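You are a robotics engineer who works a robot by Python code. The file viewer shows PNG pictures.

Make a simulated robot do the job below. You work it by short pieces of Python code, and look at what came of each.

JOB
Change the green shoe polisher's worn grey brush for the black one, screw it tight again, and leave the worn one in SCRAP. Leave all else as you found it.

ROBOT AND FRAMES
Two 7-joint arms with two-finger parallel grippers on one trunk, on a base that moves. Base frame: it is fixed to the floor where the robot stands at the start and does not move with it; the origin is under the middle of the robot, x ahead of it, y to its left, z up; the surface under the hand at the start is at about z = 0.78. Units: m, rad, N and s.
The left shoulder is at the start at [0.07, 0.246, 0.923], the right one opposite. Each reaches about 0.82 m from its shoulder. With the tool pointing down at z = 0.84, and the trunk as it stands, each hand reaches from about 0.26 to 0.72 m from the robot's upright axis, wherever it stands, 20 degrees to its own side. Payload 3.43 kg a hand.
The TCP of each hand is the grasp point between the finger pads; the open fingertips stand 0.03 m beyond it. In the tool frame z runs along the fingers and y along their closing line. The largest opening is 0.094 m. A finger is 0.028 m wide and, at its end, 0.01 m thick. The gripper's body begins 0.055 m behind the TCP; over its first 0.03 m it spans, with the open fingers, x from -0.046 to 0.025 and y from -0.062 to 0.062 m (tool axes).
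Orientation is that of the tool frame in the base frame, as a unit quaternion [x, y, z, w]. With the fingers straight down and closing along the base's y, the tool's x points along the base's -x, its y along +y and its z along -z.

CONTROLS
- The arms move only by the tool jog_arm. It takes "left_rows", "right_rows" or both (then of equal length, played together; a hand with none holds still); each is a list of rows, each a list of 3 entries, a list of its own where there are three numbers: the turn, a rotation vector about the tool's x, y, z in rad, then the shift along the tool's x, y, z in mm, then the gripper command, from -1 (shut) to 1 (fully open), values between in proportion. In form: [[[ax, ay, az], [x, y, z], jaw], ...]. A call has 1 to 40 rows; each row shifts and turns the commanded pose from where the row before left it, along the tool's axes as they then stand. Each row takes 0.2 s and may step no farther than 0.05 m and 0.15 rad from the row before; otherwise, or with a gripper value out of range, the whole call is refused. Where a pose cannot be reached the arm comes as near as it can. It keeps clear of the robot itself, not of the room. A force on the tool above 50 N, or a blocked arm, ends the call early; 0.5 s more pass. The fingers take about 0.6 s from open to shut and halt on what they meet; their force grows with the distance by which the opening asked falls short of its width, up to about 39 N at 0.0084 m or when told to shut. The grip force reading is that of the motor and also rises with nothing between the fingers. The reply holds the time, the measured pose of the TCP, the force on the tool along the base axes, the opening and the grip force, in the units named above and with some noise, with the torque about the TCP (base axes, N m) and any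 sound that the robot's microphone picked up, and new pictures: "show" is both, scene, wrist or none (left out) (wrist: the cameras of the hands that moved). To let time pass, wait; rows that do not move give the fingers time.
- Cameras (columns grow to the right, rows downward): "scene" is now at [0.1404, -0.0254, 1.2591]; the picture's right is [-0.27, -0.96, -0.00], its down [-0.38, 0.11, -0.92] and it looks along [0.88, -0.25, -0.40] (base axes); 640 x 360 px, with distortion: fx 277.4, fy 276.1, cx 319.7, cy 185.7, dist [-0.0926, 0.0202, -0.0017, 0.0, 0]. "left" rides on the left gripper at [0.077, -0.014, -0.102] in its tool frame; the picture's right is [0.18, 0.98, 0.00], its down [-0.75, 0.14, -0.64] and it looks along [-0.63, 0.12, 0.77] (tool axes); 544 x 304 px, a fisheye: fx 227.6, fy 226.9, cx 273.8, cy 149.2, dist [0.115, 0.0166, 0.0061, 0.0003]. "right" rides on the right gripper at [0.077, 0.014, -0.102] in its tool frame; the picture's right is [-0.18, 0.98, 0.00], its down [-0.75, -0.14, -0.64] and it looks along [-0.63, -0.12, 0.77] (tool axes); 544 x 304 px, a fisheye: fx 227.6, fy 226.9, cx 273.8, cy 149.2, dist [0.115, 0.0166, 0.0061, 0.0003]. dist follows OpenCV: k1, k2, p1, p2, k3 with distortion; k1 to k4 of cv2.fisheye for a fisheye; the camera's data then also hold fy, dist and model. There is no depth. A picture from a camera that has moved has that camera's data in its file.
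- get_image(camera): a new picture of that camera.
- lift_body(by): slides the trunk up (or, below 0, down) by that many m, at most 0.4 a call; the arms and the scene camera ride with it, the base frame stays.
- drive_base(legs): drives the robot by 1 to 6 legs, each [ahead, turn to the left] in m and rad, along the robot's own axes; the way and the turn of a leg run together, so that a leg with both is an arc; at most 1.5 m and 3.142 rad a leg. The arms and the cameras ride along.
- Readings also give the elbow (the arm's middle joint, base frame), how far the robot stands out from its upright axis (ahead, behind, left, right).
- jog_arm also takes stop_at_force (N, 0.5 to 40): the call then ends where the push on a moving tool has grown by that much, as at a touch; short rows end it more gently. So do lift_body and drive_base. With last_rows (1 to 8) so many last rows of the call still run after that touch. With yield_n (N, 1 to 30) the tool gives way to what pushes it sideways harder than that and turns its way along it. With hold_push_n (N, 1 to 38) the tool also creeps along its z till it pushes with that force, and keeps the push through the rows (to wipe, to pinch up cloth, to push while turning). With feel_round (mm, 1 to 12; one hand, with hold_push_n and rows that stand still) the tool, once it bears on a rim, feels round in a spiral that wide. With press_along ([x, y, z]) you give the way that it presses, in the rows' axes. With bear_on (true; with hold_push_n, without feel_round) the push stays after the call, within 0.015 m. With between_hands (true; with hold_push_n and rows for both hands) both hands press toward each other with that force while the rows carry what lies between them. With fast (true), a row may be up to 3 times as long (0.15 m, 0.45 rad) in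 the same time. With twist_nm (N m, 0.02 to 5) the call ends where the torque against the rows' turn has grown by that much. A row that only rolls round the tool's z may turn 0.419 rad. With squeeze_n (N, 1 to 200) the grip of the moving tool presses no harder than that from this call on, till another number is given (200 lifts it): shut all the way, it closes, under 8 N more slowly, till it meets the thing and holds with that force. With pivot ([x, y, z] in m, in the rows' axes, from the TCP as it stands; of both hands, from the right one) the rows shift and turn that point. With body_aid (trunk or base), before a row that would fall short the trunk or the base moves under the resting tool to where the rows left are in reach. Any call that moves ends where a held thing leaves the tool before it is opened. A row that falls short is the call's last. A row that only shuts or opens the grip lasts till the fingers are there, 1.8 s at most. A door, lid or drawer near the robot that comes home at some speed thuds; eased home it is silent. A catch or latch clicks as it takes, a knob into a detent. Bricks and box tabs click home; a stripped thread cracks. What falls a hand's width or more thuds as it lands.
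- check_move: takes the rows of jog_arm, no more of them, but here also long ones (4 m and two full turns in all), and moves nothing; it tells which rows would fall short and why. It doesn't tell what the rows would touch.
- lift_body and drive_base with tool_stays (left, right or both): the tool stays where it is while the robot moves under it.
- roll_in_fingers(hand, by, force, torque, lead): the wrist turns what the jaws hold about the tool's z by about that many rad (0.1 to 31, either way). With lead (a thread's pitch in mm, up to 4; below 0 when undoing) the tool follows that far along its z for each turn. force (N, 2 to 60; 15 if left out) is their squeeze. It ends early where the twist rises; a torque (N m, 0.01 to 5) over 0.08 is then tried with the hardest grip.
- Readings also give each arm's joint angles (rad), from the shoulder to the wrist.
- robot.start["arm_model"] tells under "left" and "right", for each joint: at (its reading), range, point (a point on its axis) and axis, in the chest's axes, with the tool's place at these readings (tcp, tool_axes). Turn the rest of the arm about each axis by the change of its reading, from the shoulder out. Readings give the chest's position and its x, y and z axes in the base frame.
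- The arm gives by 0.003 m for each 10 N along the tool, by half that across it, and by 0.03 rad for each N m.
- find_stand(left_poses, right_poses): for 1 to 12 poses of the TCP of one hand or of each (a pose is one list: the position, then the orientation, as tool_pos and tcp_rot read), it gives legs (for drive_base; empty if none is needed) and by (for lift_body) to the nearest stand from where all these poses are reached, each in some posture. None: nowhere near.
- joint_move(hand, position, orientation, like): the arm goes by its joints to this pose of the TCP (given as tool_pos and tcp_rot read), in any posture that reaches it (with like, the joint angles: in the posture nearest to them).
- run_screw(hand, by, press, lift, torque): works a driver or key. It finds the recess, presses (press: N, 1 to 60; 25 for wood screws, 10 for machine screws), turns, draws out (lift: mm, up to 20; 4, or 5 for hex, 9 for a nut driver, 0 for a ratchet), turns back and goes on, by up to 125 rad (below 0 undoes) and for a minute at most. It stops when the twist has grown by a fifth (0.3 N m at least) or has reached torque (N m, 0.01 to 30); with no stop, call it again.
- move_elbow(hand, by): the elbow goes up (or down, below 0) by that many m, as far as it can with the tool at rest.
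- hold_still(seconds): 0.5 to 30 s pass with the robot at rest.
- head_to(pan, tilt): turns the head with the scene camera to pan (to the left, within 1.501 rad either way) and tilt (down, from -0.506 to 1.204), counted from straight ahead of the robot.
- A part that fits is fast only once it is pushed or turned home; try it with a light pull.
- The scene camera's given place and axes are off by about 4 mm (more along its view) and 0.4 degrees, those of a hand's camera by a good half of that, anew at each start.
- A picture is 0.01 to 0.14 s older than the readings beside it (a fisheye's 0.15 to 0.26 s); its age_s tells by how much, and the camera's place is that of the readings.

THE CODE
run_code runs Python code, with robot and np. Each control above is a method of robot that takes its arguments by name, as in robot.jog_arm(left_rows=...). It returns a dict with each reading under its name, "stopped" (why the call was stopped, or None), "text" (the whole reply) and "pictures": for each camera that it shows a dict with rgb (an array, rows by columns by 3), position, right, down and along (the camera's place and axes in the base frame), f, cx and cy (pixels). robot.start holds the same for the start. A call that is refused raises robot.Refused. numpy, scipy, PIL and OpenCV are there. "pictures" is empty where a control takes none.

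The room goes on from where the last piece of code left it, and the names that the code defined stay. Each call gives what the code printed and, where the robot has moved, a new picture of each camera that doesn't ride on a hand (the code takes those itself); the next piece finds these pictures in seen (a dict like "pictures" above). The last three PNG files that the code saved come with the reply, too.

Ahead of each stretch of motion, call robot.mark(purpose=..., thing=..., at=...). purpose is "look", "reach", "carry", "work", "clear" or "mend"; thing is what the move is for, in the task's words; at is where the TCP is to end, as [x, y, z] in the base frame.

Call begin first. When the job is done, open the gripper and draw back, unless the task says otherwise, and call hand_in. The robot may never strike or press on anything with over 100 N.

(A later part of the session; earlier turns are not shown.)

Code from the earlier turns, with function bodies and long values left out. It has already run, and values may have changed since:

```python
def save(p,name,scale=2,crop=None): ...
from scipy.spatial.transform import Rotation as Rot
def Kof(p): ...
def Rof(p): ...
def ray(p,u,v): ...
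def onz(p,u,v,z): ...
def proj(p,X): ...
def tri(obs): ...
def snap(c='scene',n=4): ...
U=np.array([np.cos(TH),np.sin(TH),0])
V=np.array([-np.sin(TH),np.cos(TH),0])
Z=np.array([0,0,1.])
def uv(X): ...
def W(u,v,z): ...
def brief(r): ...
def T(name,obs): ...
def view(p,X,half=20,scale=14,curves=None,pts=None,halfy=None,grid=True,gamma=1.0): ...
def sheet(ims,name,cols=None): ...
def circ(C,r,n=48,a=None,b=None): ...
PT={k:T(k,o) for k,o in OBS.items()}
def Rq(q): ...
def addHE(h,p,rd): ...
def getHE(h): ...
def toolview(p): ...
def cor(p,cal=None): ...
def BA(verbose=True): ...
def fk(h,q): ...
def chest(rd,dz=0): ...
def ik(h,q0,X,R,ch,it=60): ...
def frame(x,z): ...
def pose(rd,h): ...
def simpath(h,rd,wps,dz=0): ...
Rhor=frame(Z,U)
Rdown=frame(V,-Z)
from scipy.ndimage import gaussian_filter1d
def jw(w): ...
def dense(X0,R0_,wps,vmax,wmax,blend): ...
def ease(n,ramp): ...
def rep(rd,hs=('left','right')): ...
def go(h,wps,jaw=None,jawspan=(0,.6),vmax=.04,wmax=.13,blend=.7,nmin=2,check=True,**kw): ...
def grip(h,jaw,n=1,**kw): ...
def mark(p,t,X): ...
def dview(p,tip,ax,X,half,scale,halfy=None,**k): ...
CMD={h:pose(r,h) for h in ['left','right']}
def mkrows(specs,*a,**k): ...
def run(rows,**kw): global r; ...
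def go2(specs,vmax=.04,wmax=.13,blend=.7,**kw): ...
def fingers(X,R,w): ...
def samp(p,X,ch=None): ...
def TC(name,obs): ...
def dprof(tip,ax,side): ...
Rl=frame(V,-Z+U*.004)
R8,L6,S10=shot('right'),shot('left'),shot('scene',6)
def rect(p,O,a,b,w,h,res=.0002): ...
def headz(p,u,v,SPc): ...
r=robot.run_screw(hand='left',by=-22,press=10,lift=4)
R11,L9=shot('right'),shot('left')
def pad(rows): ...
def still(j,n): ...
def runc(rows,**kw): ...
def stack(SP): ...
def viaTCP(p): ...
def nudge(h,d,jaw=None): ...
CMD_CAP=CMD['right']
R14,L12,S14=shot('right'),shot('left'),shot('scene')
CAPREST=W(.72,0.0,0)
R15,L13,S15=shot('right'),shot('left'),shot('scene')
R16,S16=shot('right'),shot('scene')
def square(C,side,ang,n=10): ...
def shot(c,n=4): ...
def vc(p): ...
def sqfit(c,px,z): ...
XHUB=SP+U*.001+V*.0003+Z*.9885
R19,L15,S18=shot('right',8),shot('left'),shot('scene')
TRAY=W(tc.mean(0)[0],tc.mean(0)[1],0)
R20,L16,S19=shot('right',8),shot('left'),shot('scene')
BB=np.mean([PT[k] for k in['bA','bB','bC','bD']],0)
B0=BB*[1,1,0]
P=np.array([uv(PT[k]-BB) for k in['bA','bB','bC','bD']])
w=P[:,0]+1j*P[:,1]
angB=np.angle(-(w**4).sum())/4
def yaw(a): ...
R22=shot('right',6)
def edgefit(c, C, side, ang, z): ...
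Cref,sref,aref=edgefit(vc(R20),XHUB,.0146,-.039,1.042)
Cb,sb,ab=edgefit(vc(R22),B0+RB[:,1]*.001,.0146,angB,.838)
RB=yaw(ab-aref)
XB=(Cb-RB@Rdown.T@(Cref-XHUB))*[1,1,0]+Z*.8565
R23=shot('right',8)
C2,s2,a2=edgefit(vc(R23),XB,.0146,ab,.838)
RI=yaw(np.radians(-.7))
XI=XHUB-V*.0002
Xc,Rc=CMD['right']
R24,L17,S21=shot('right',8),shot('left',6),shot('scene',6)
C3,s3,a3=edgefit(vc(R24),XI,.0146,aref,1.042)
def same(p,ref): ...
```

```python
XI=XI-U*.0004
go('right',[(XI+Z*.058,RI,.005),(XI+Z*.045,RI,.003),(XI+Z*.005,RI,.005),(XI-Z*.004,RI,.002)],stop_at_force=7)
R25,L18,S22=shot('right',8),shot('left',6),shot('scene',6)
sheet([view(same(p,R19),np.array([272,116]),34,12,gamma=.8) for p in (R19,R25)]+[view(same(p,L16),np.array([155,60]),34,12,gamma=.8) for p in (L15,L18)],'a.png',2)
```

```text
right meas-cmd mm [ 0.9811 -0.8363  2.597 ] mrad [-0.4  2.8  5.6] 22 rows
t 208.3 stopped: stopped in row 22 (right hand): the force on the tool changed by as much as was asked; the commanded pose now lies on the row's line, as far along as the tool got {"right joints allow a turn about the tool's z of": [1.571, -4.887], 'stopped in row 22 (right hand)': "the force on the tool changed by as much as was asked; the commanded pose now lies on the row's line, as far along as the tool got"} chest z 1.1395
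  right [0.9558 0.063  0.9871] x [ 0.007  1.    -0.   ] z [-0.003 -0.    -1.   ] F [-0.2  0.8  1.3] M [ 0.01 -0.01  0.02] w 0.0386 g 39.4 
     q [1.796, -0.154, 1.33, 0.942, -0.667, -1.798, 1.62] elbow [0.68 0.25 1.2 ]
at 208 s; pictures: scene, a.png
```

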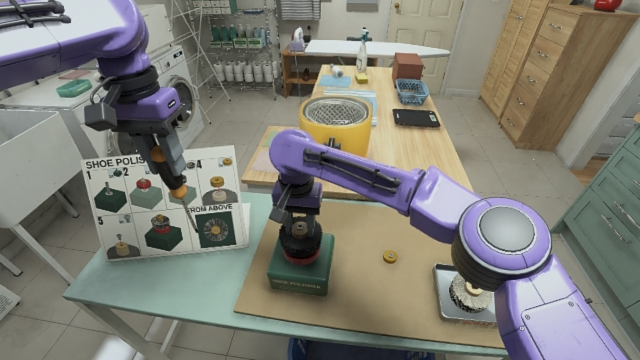

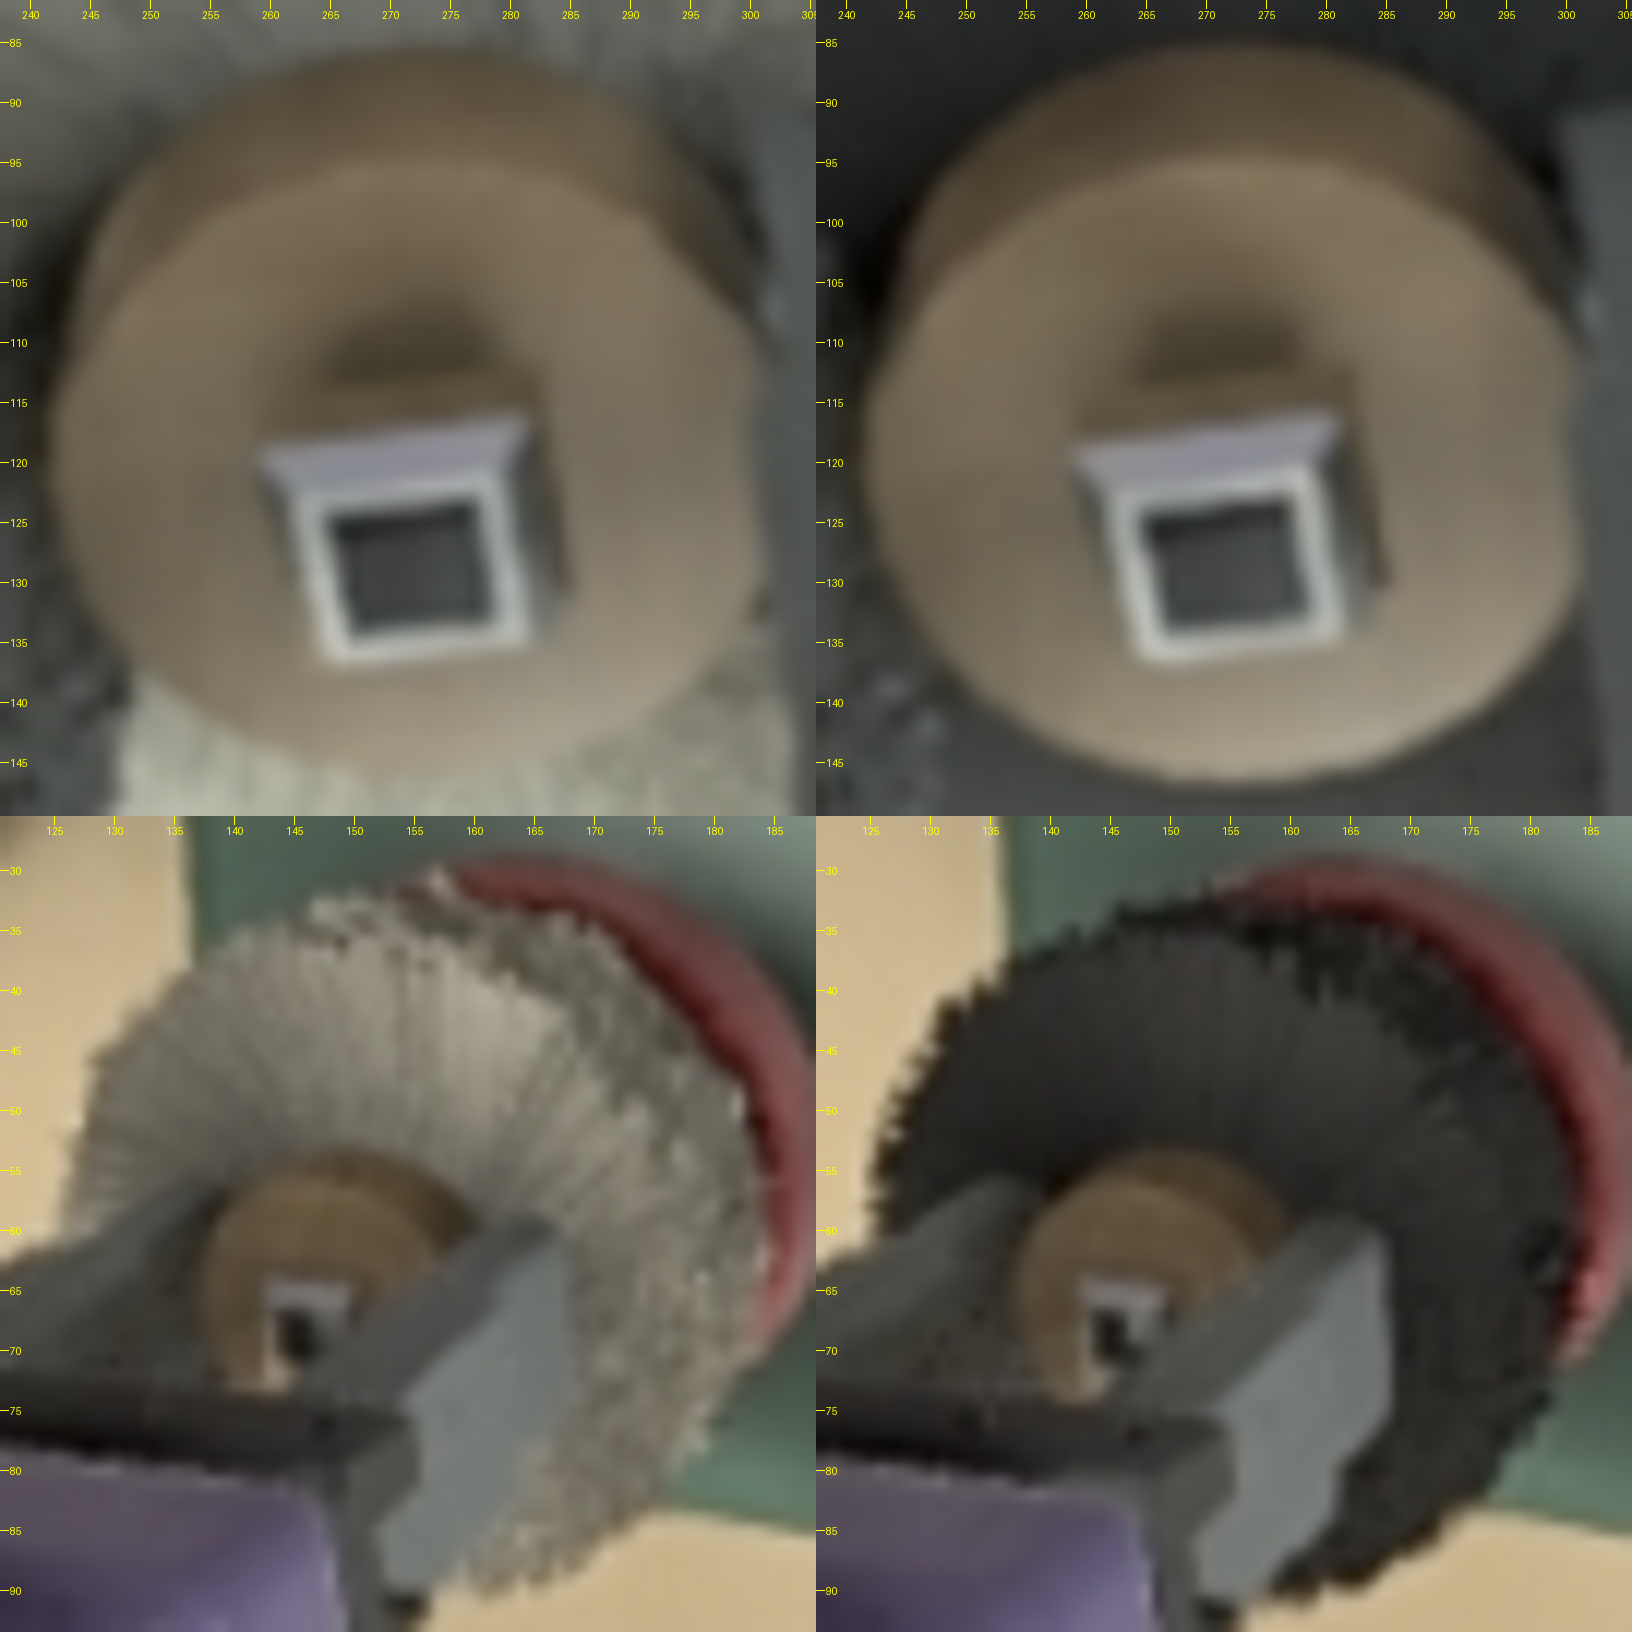

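```python
CMD['right']=(XI*[1,1,0]+Z*.988,RI)
mark('clear','the black brush',CMD['right'][0])
grip('right',jw(.056))
XC2=CAPREST+Z*.8255
mark('reach','the brass cap with the screw',XC2)
go('right',[(XI+Z*.05,Rdown),(W(.84,.035,1.035),Rdown),(CAPREST+Z*.90,Rdown),(CAPREST+Z*.85,Rdown),(XC2,Rdown,.015)],blend=.6)
R26=shot('right',6)
sheet([view(same(p,R19),np.array([272,116]),38,10,gamma=.8) for p in (R16,R26)],'a.png',2)
```

```text
right meas-cmd mm [ 1.1653 -1.0922 -1.2   ] mrad [-0.4  2.8  5.6] 1 rows
t 208.9 stopped: None {'left_mean force': [0.3, -0.09, -0.96], 'right_mean force': [0.03, 0.23, 0.49], "right joints allow a turn about the tool's z of": [1.571, -4.887]} chest z 1.1396
  right [0.956  0.0627 0.9868] x [ 0.007  1.    -0.   ] z [-0.003 -0.    -1.   ] F [0.3 0.5 0.1] M [0.   0.   0.06] w 0.056 g 0.1 
     q [1.796, -0.155, 1.33, 0.941, -0.667, -1.798, 1.62] elbow [0.68 0.25 1.2 ]
right meas-cmd mm [-0.6789 -0.654   0.3   ] mrad [0.8 4.4 1.8] 14 rows
t 212.2 stopped: None {"right joints allow a turn about the tool's z of": [2.618, -4.189]} chest z 1.142
  right [ 0.7193 -0.0007  0.8258] x [-0.002  1.     0.001] z [-0.004  0.001 -1.   ] F [ 0.1 -0.3 -0.5] M [-0.01  0.02  0.04] w 0.056 g 0.2 
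     q [1.511, 0.389, 1.271, 1.152, -1.058, -1.492, 1.187] elbow [0.52 0.25 1.12]
at 212 s; pictures: scene, a.png
```

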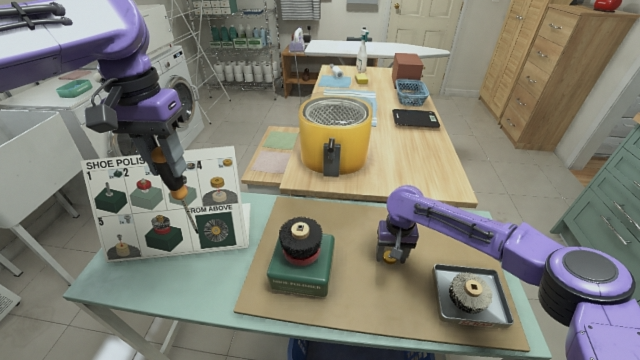

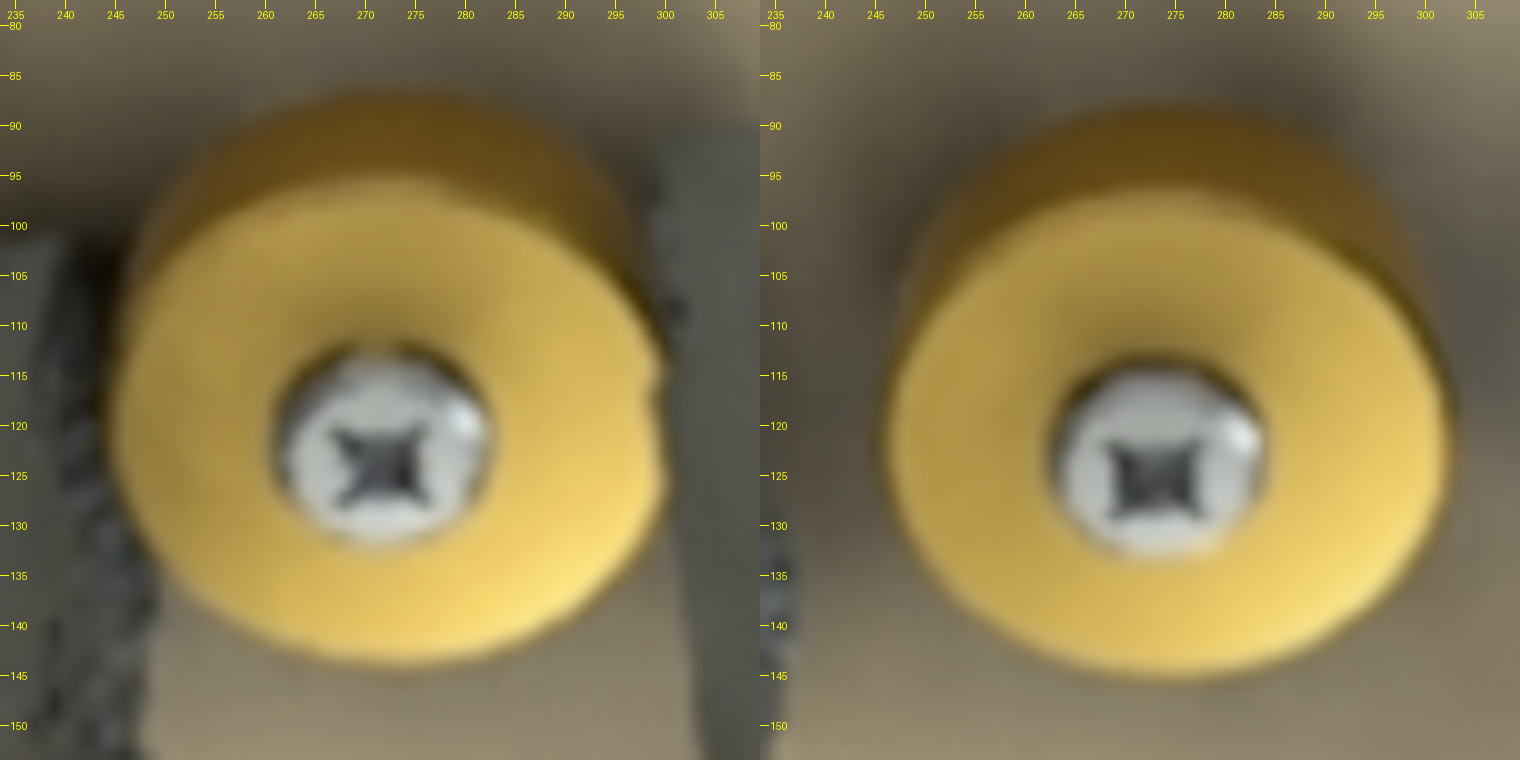

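```python
run({'right_rows':[nudge('right',U*.001),[[0,0,0],[0,0,0],-1]]},squeeze_n=25)
XCI=CMD_CAP[0]-Z*.0012
mark('carry','the brass cap with the screw',XCI)
Xc,Rc=CMD['right']
if abs(r['right_gripper_width']-.0377)<.002:
    go('right',[(Xc+Z*.015,Rc,.012),(CAPREST+Z*.90,Rdown),(W(.84,.035,1.04),Rdown),(XCI+Z*.03,Rdown)],vmax=.035,blend=.6)
R27,L19,S23=shot('right',6),shot('left',6),shot('scene')
sheet([view(same(p,R19),np.array([272,104]),42,10,gamma=.8) for p in (R15,R27)]+[view(same(p,L16),np.array([142,70]),21,20,gamma=.8) for p in (L13,L19)],'a.png',2)
```

```text
right meas-cmd mm [-1.3628 -0.6609 -1.2   ] mrad [0.8 4.4 1.8] 2 rows
t 213.4 stopped: None {"right joints allow a turn about the tool's z of": [2.618, -4.189]} chest z 1.142
  right [ 0.7196 -0.0007  0.8243] x [-0.002  1.     0.001] z [-0.004  0.001 -1.   ] F [ 0.1 -0.2 -0.3] M [0.   0.   0.01] w 0.0376 g 22.3 
     q [1.511, 0.384, 1.271, 1.15, -1.054, -1.492, 1.187] elbow [0.52 0.25 1.12]
right meas-cmd mm [-0.6383 -0.7062 -0.098 ] mrad [ 2.4  3.2 -1. ] 14 rows
t 216.6 stopped: None {"right joints allow a turn about the tool's z of": [1.571, -5.061]} chest z 1.1396
  right [0.9541 0.0638 1.0337] x [0.001 1.    0.002] z [-0.003  0.002 -1.   ] F [ 0.2  0.8 -1.3] M [0.01 0.   0.  ] w 0.0376 g 22.2 
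     q [1.871, -0.159, 1.361, 0.915, -0.572, -1.894, 1.641] elbow [0.68 0.26 1.22]
at 217 s; pictures: scene, a.png
```

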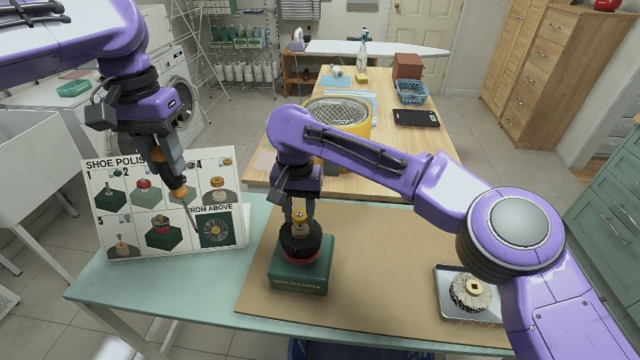

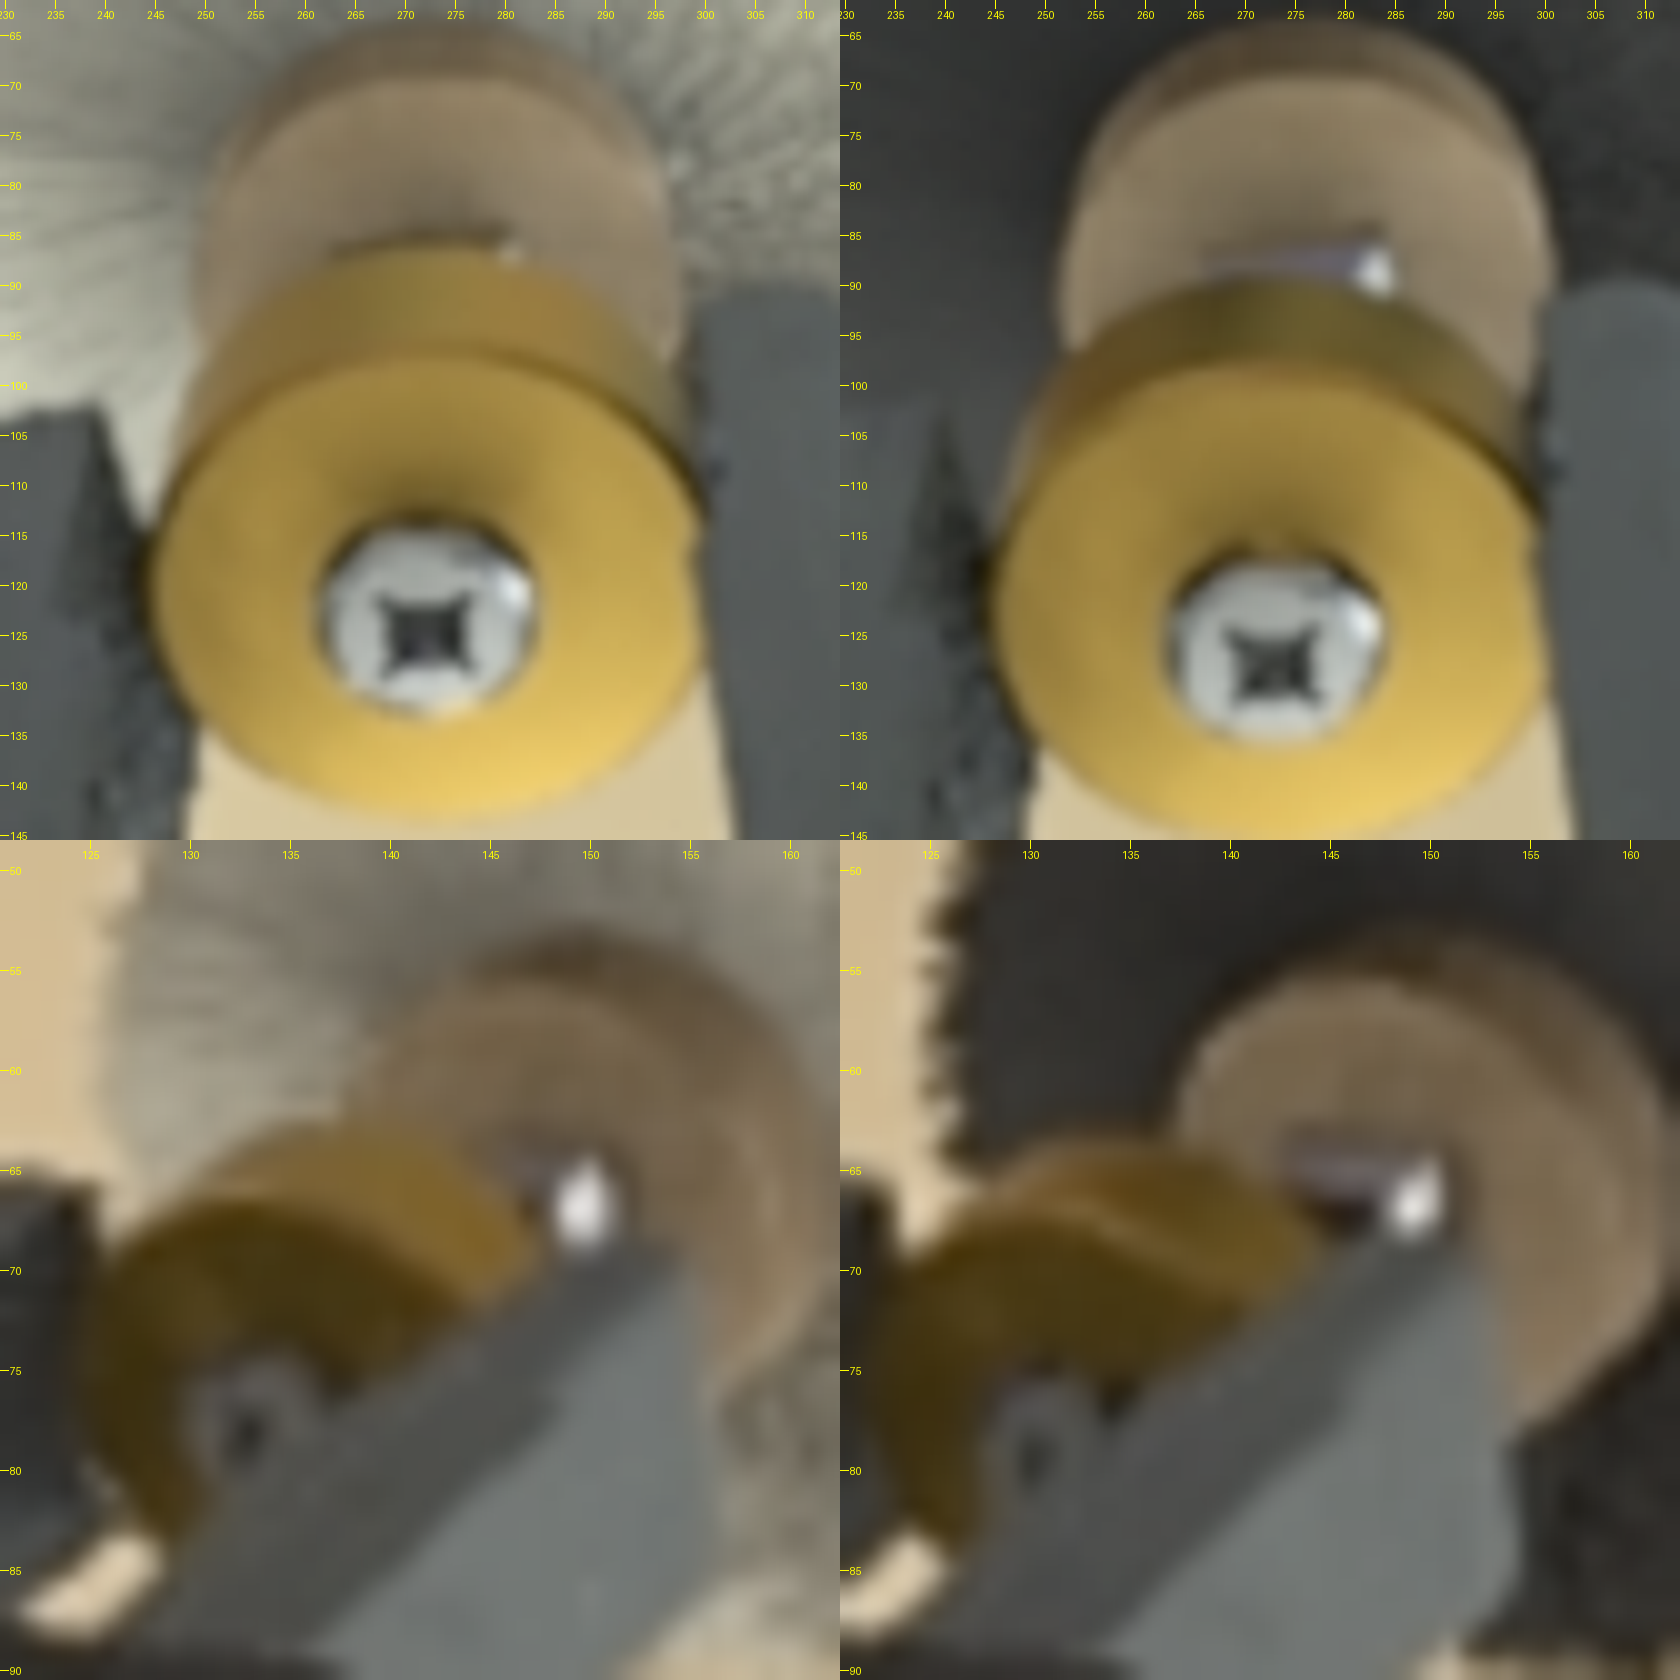

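```python
def circfit(c,C,rad,angs,fitz=False,rng=.002):
    C=C.copy();rgb=c['rgb']
    for it in range(4):
        A=[];b=[]
        for a in np.radians(angs):
            n=U*np.cos(a)+V*np.sin(a);d=np.linspace(-rng,rng,41)
            g=np.sqrt(sum(gaussian_filter1d(samp(c,C+np.outer(rad+d,n),rgb[...,k]),2,order=1,mode='nearest')**2 for k in range(3)))
            g=np.clip(g-g.max()*.6,0,None);b.append((g*d).sum()/g.sum());A.append([np.cos(a),np.sin(a),1])
        x=np.linalg.lstsq(np.array(A),np.array(b),rcond=None)[0];C=C+U*x[0]+V*x[1];rad+=x[2]
    return C,rad,np.std(np.array(A)@x-b)
for n,p in [('R14',R14),('R15',R15),('R27',R27)]:
    X=p['cmd'][0];zc=X[2]-(.0225 if n!='R27' else .0213)
    C,rad,e=circfit(vc(p),X*[1,1,0]+Z*zc,.019,np.r_[215:330:5,30:151:6]);print(n,'cap',uv(C-X)*1000,rad,e)
    if n!='R14':
        C,rad,e=circfit(vc(p),X*[1,1,0]+U*.0015+Z*.970,.02,np.r_[0:181:5]);print(n,'hub',uv(C-X)*1000,rad,e)
        print('   spindle corner',uv(onz(vc(p),*((281.2,85.0) if n=='R15' else (284.2,85.6)),.974)-X)*1000)
C,rad,e=circfit(vc(R25),R25['cmd'][0]*[1,1,0]+Z*(R25['cmd'][0][2]-.0185),.02,np.r_[215:330:5,30:151:6]);print('R25 hub',uv(C-R25['cmd'][0])*1000,rad,e)
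```

```text
R14 cap [ -0.031   -1.7548 -22.5   ] 0.01869677072943538 0.0003468793652930655
R15 cap [ -0.2361  -1.8243 -22.5   ] 0.018775727356562872 0.00041654576407346237
R15 hub [  0.5165  -1.4286 -64.9985] 0.02080251729361612 0.0006174500841596494
   spindle corner [  8.0611   6.3798 -60.9985]
R27 cap [ -0.0241  -2.9389 -21.3   ] 0.01902335676749436 0.00045570961175025635
R27 hub [  3.0296  -0.9885 -63.798 ] 0.020567352024475478 0.0005661368206887736
   spindle corner [ 10.3395   5.9961 -59.798 ]
R25 hub [  0.1349   0.2633 -18.5   ] 0.020186289464775076 0.00014417109573382195
at 217 s; pictures: none, as the robot has not moved
```

```python
XCI=XCI+U*.0025+V*.0013
go('right',[(XCI+Z*.011,Rdown)],vmax=.008)
R28,L20=shot('right',6),shot('left',6)
X=R28['cmd'][0]
Cc,rad,e=circfit(vc(R28),X*[1,1,0]+Z*(X[2]-.0213)-V*.003,.019,np.r_[215:330:5,30:151:6]);print('cap',uv(Cc-X)*1000,rad,e)
C0=Cc*[1,1,0]
sheet([view(vc(R28),np.array([272,108]),42,11,gamma=.8,curves=[circ(Cc,.019),circ(Cc-Z*.0125,.019),circ(C0+Z*.970,.0201),circ(C0+Z*.956,.0201)]),view(vc(R28),np.array([272,108]),42,11,gamma=.8)],'a.png',2)
X=R14['cmd'][0];Cc=X*[1,1,0]+Z*(X[2]-.0225)-V*.00175;C0=Cc*[1,1,0]
sheet([view(vc(R14),np.array([272,108]),42,11,gamma=.8,curves=[circ(Cc,.019),circ(Cc-Z*.0125,.019),circ(C0+Z*.970,.0201),circ(C0+Z*.956,.0201)]),view(same(L20,L16),np.array([145,68]),21,22,gamma=.8)],'b.png')
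```

```text
right meas-cmd mm [-0.0379 -1.8859 -1.798 ] mrad [2.4 3.2 0.6] 4 rows
t 217.7 stopped: None {"right joints allow a turn about the tool's z of": [1.571, -5.061]} chest z 1.1396
  right [0.9572 0.0639 1.013 ] x [-0.001  1.     0.002] z [-0.003  0.002 -1.   ] F [ 0.3 -0.2 -0.6] M [0.02 0.01 0.02] w 0.0376 g 22.6 
     q [1.847, -0.164, 1.337, 0.927, -0.604, -1.843, 1.627] elbow [0.68 0.26 1.21]
cap [ -0.3926  -2.6945 -21.3   ] 0.019387045321668035 0.0005123305094026798
at 218 s; pictures: scene, a.png, b.png
```

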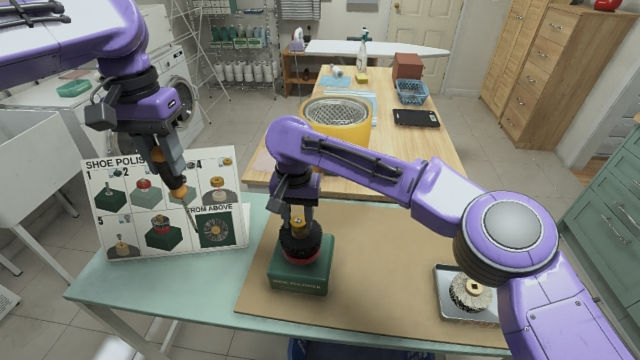

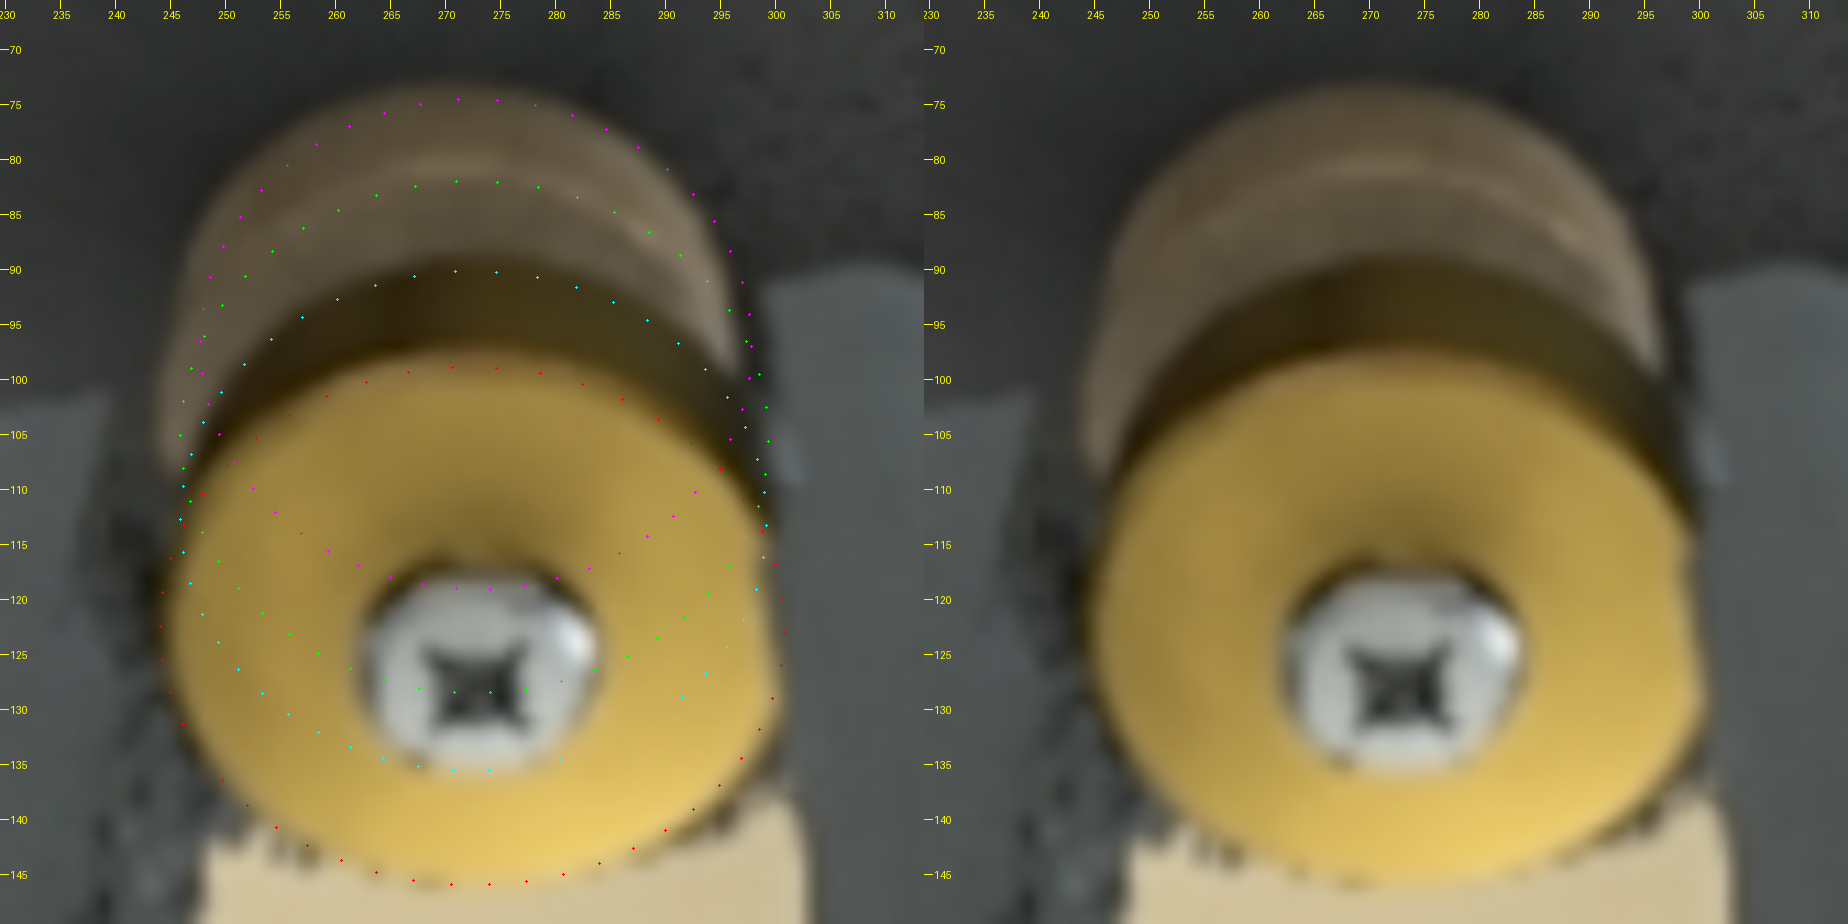

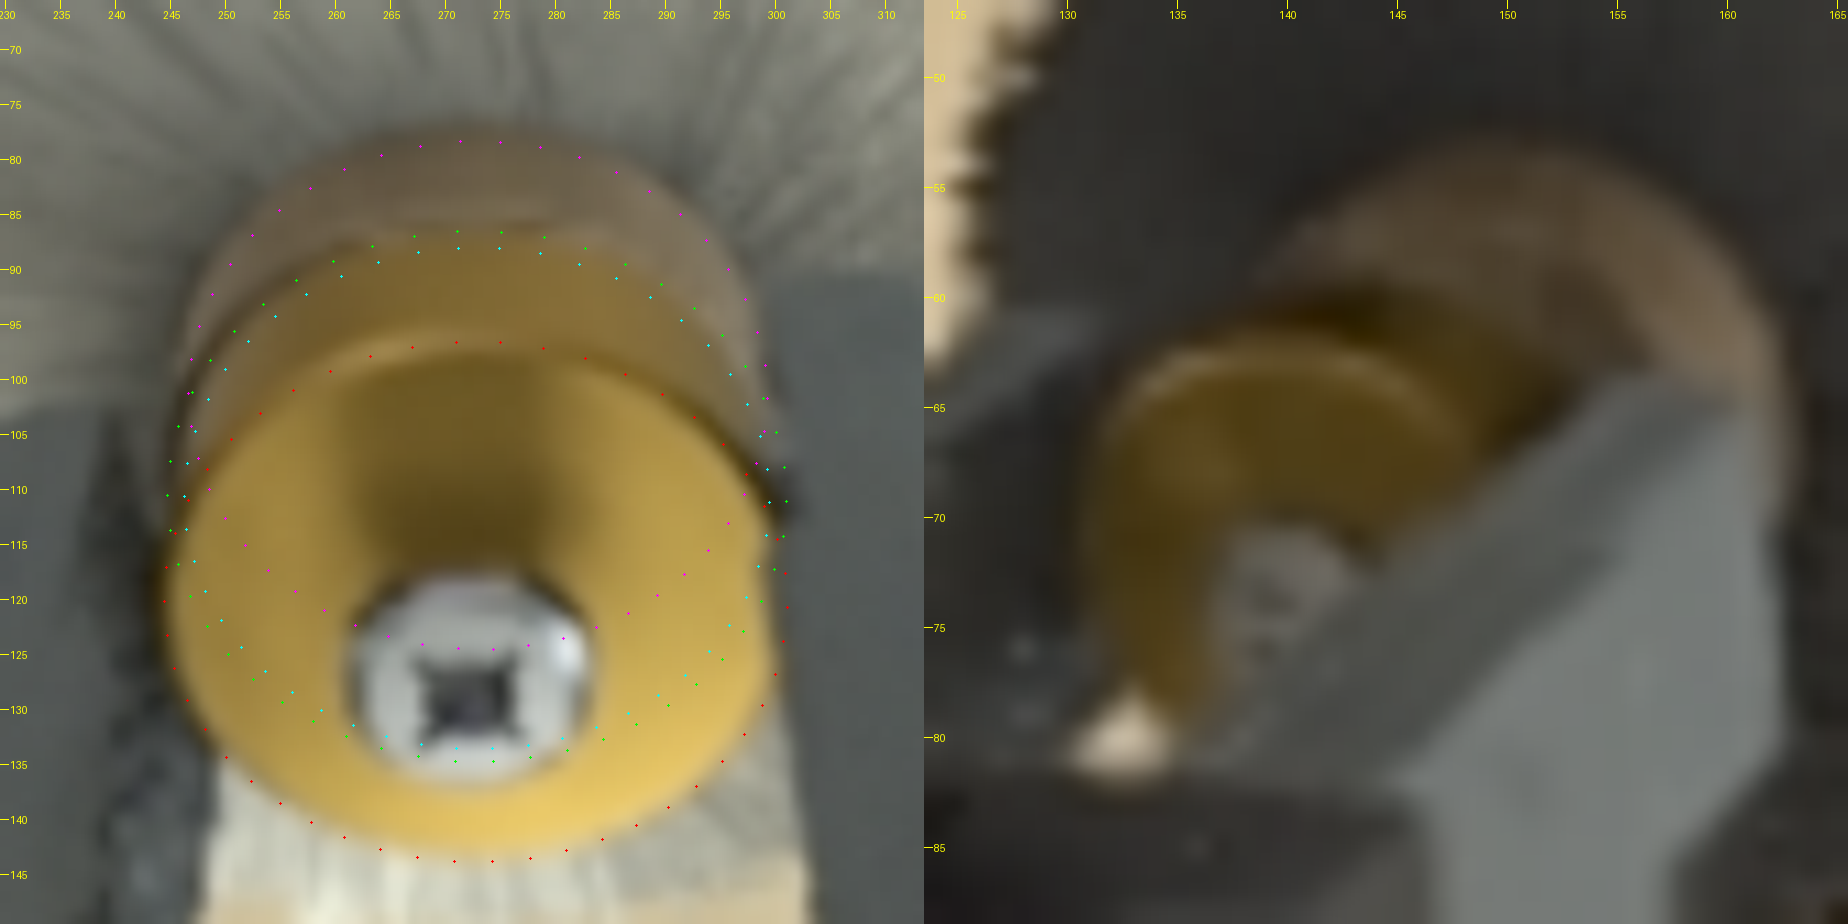

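```python
XCI=XCI-U*.001
go('right',[(XCI+Z*.008,Rdown),(XCI-Z*.005,Rdown)],vmax=.002,stop_at_force=6)
R29,L21=shot('right',6),shot('left',6)
sheet([view(same(p,R19),np.array([272,108]),42,10,gamma=.8) for p in (R14,R29)]+[view(same(p,L16),np.array([145,66]),21,20,gamma=.8) for p in (L12,L21)],'a.png',2)
```

```text
right meas-cmd mm [-1.186  -0.3525  3.502 ] mrad [2.4 3.2 0.6] 11 rows
t 220.4 stopped: stopped in row 11 (right hand): the force on the tool changed by as much as was asked; the commanded pose now lies on the row's line, as far along as the tool got {"right joints allow a turn about the tool's z of": [1.571, -5.061], 'stopped in row 11 (right hand)': "the force on the tool changed by as much as was asked; the commanded pose now lies on the row's line, as far along as the tool got"} chest z 1.1396
  right [0.955  0.0654 1.0023] x [-0.001  1.     0.002] z [-0.003  0.002 -1.   ] F [-0.6  0.5  0.1] M [ 0.    0.02 -0.02] w 0.0376 g 22.3 
     q [1.836, -0.157, 1.319, 0.946, -0.62, -1.81, 1.616] elbow [0.68 0.25 1.21]
at 220 s; pictures: scene, a.png
```

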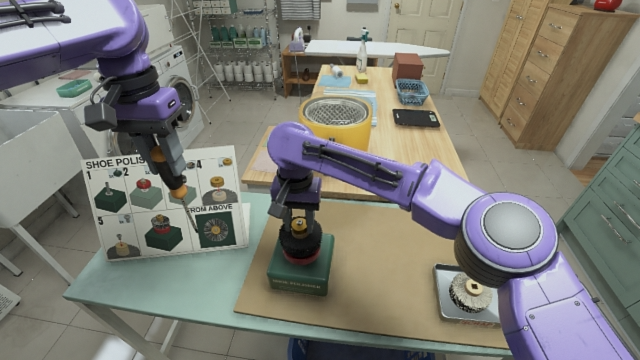

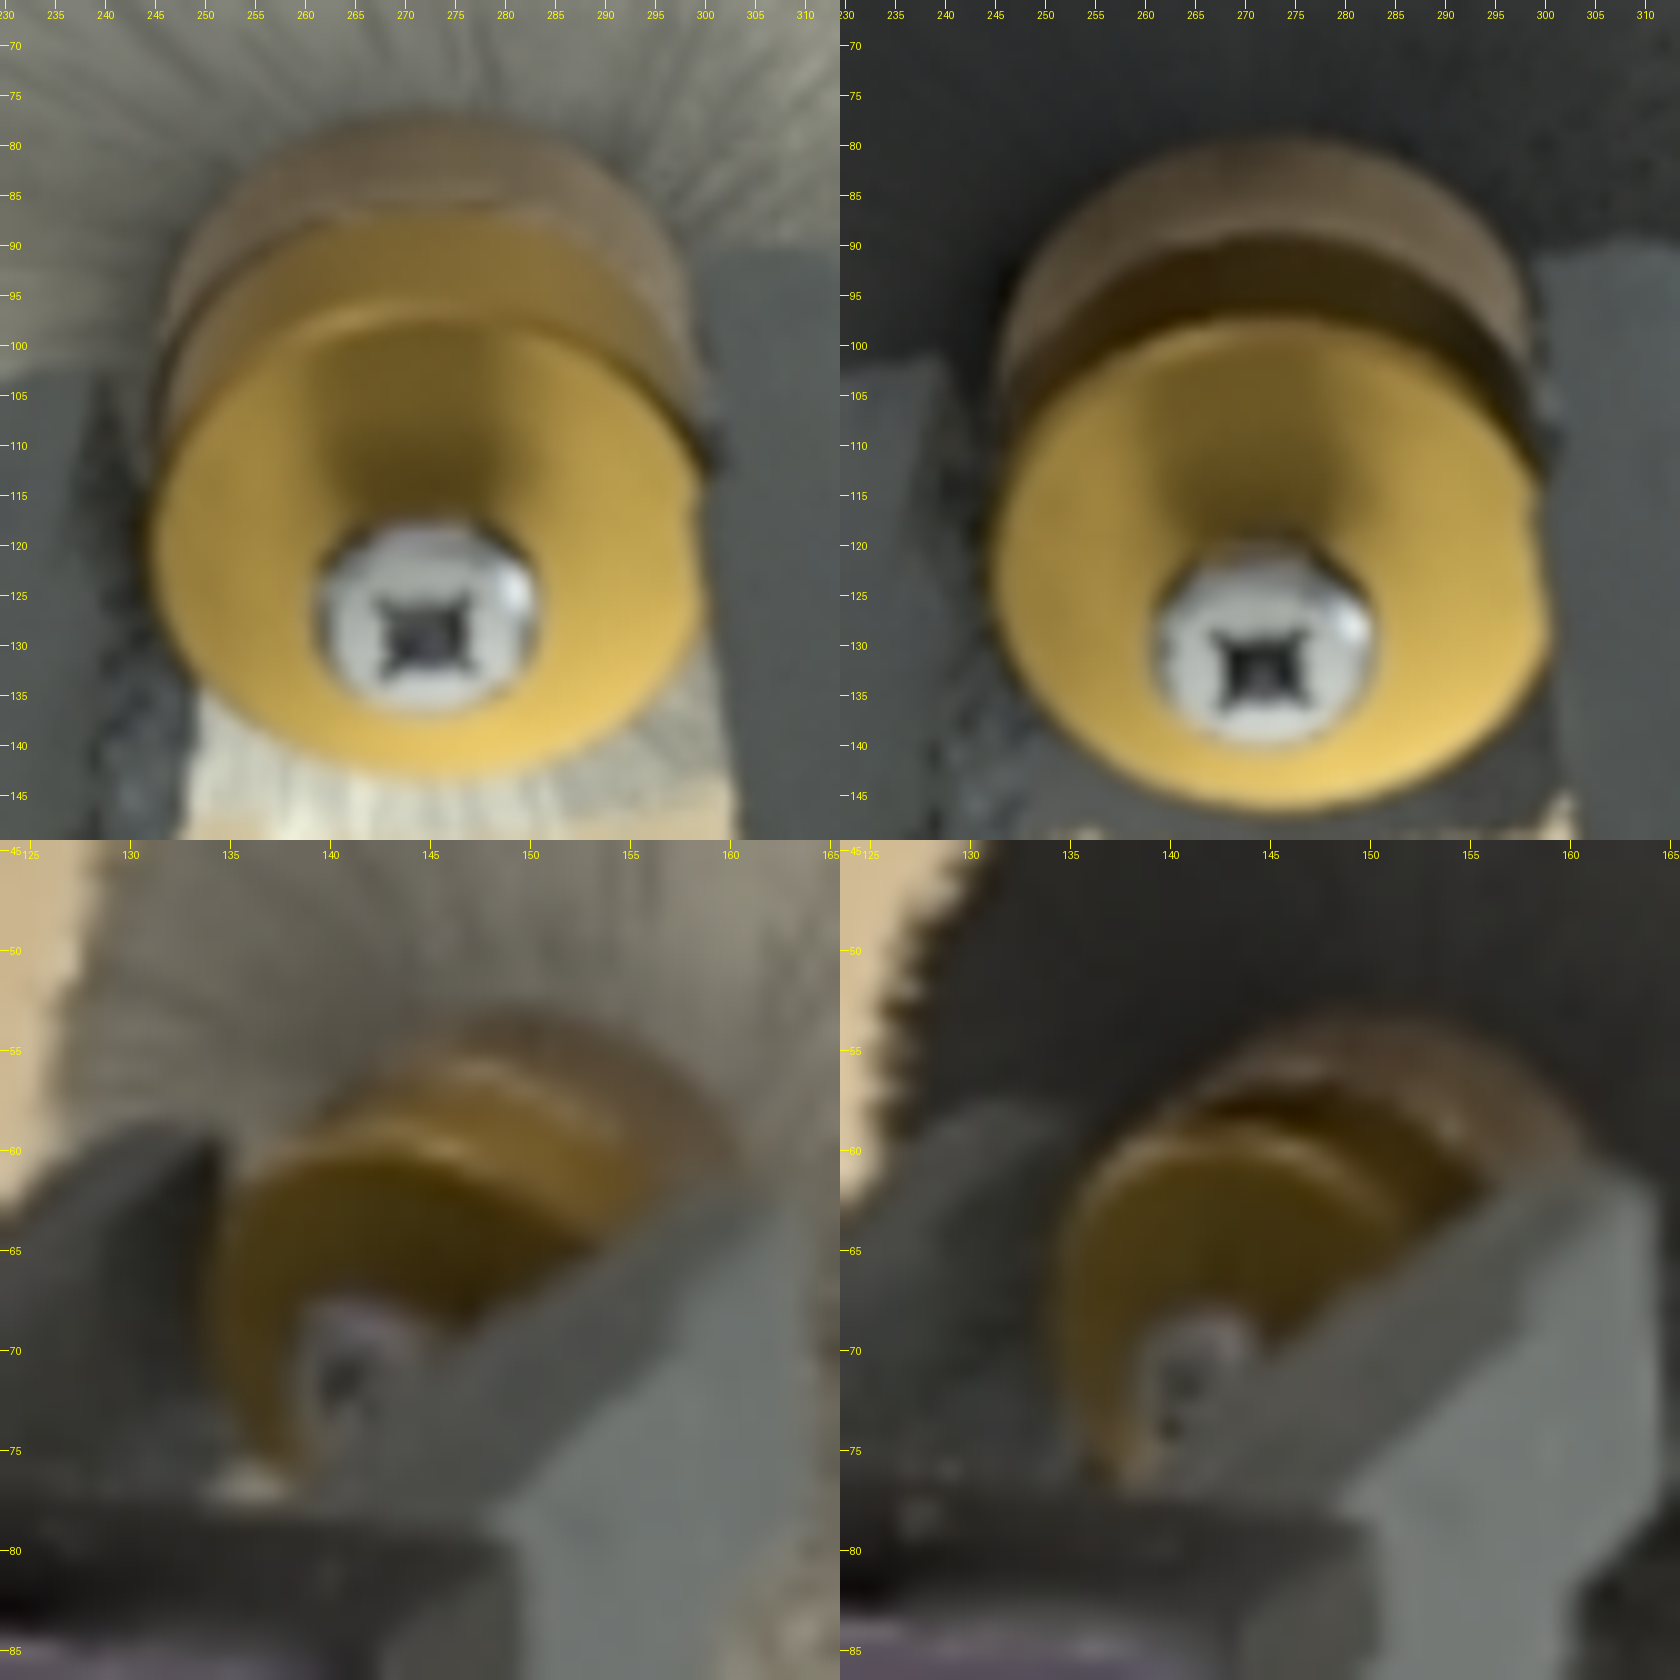

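```python
CMD['right']=(XCI*[1,1,0]+Z*1.003,Rdown)
mark('clear','the brass cap with the screw',CMD['right'][0])
grip('right',jw(.064))
XHOLD=W(.9429,.0642,.9741);XS=W(.9530,.0618,1.1875)
rr=mkrows({'right':dict(wps=[(XCI*[1,1,0]+Z*1.06,Rdown),(XHOLD+Z*.058,Rhor),(XHOLD+Z*.015,Rhor),(XHOLD,Rhor,.015)])})['right_rows']
rl=mkrows({'left':dict(wps=[(XS+Z*.025+U*.01,Rl),(XS,Rl,.015)])})['left_rows']
print(len(rr),len(rl))
mark('reach','the black brush and its screw',XHOLD)
runc(pad(dict(left_rows=still(-1,len(rr)-len(rl)+1)+rl,right_rows=rr)))
R30,L22,S24=shot('right'),shot('left'),shot('scene')
sheet([view(same(p,R19),np.array([270,120]),45,9) for p in (R11,R30)]+[view(same(p,L6),np.array([276,42]),20,20) for p in (L6,L22)],'a.png',2)
```

```text
right meas-cmd mm [-0.524  -0.4608 -0.4   ] mrad [2.4 3.2 0.6] 1 rows
t 221.2 stopped: None {'left_mean force': [0.09, -0.14, -0.9], 'right_mean force': [-0.08, 0.38, -0.23], "right joints allow a turn about the tool's z of": [1.571, -5.061]} chest z 1.1396
  right [0.9557 0.0653 1.0026] x [-0.001  1.     0.002] z [-0.003  0.002 -1.   ] F [-0.1 -0.1 -0.5] M [0.01 0.01 0.03] w 0.0638 g 0.0 
     q [1.836, -0.157, 1.318, 0.948, -0.62, -1.808, 1.616] elbow [0.68 0.25 1.21]
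22 9
left meas-cmd mm [ 3.6004 -0.465   1.3013] mrad [0.7 8.4 6.2] 23 rows
right meas-cmd mm [-1.9754  0.7627  0.2999] mrad [-0.2  1.4  2. ] 23 rows
t 226.4 stopped: None {"left joints allow a turn about the tool's z of": [5.236, -2.269], "right joints allow a turn about the tool's z of": [1.92, -5.236]} chest z 1.1396
  left [0.9566 0.0613 1.1888] x [-0.006  1.     0.001] z [-0.004  0.001 -1.   ] F [-0.3 -0.3 -0.9] M [ 0.   -0.01  0.01] w 0.0285 g 38.9 
     q [2.536, 0.199, 0.749, 1.248, 0.061, -1.859, 1.208] elbow [1.14 0.35 1.36]
  right [0.9409 0.065  0.9744] x [0.001 0.    1.   ] z [ 1.     0.002 -0.001] F [ 0.3  0.1 -0.6] M [ 0.02 -0.02  0.04] w 0.0638 g 0.1 
     q [1.094, 0.459, 1.758, 1.408, -0.084, -0.761, 1.602] elbow [0.5  0.28 1.02]
at 226 s; pictures: scene, a.png
```

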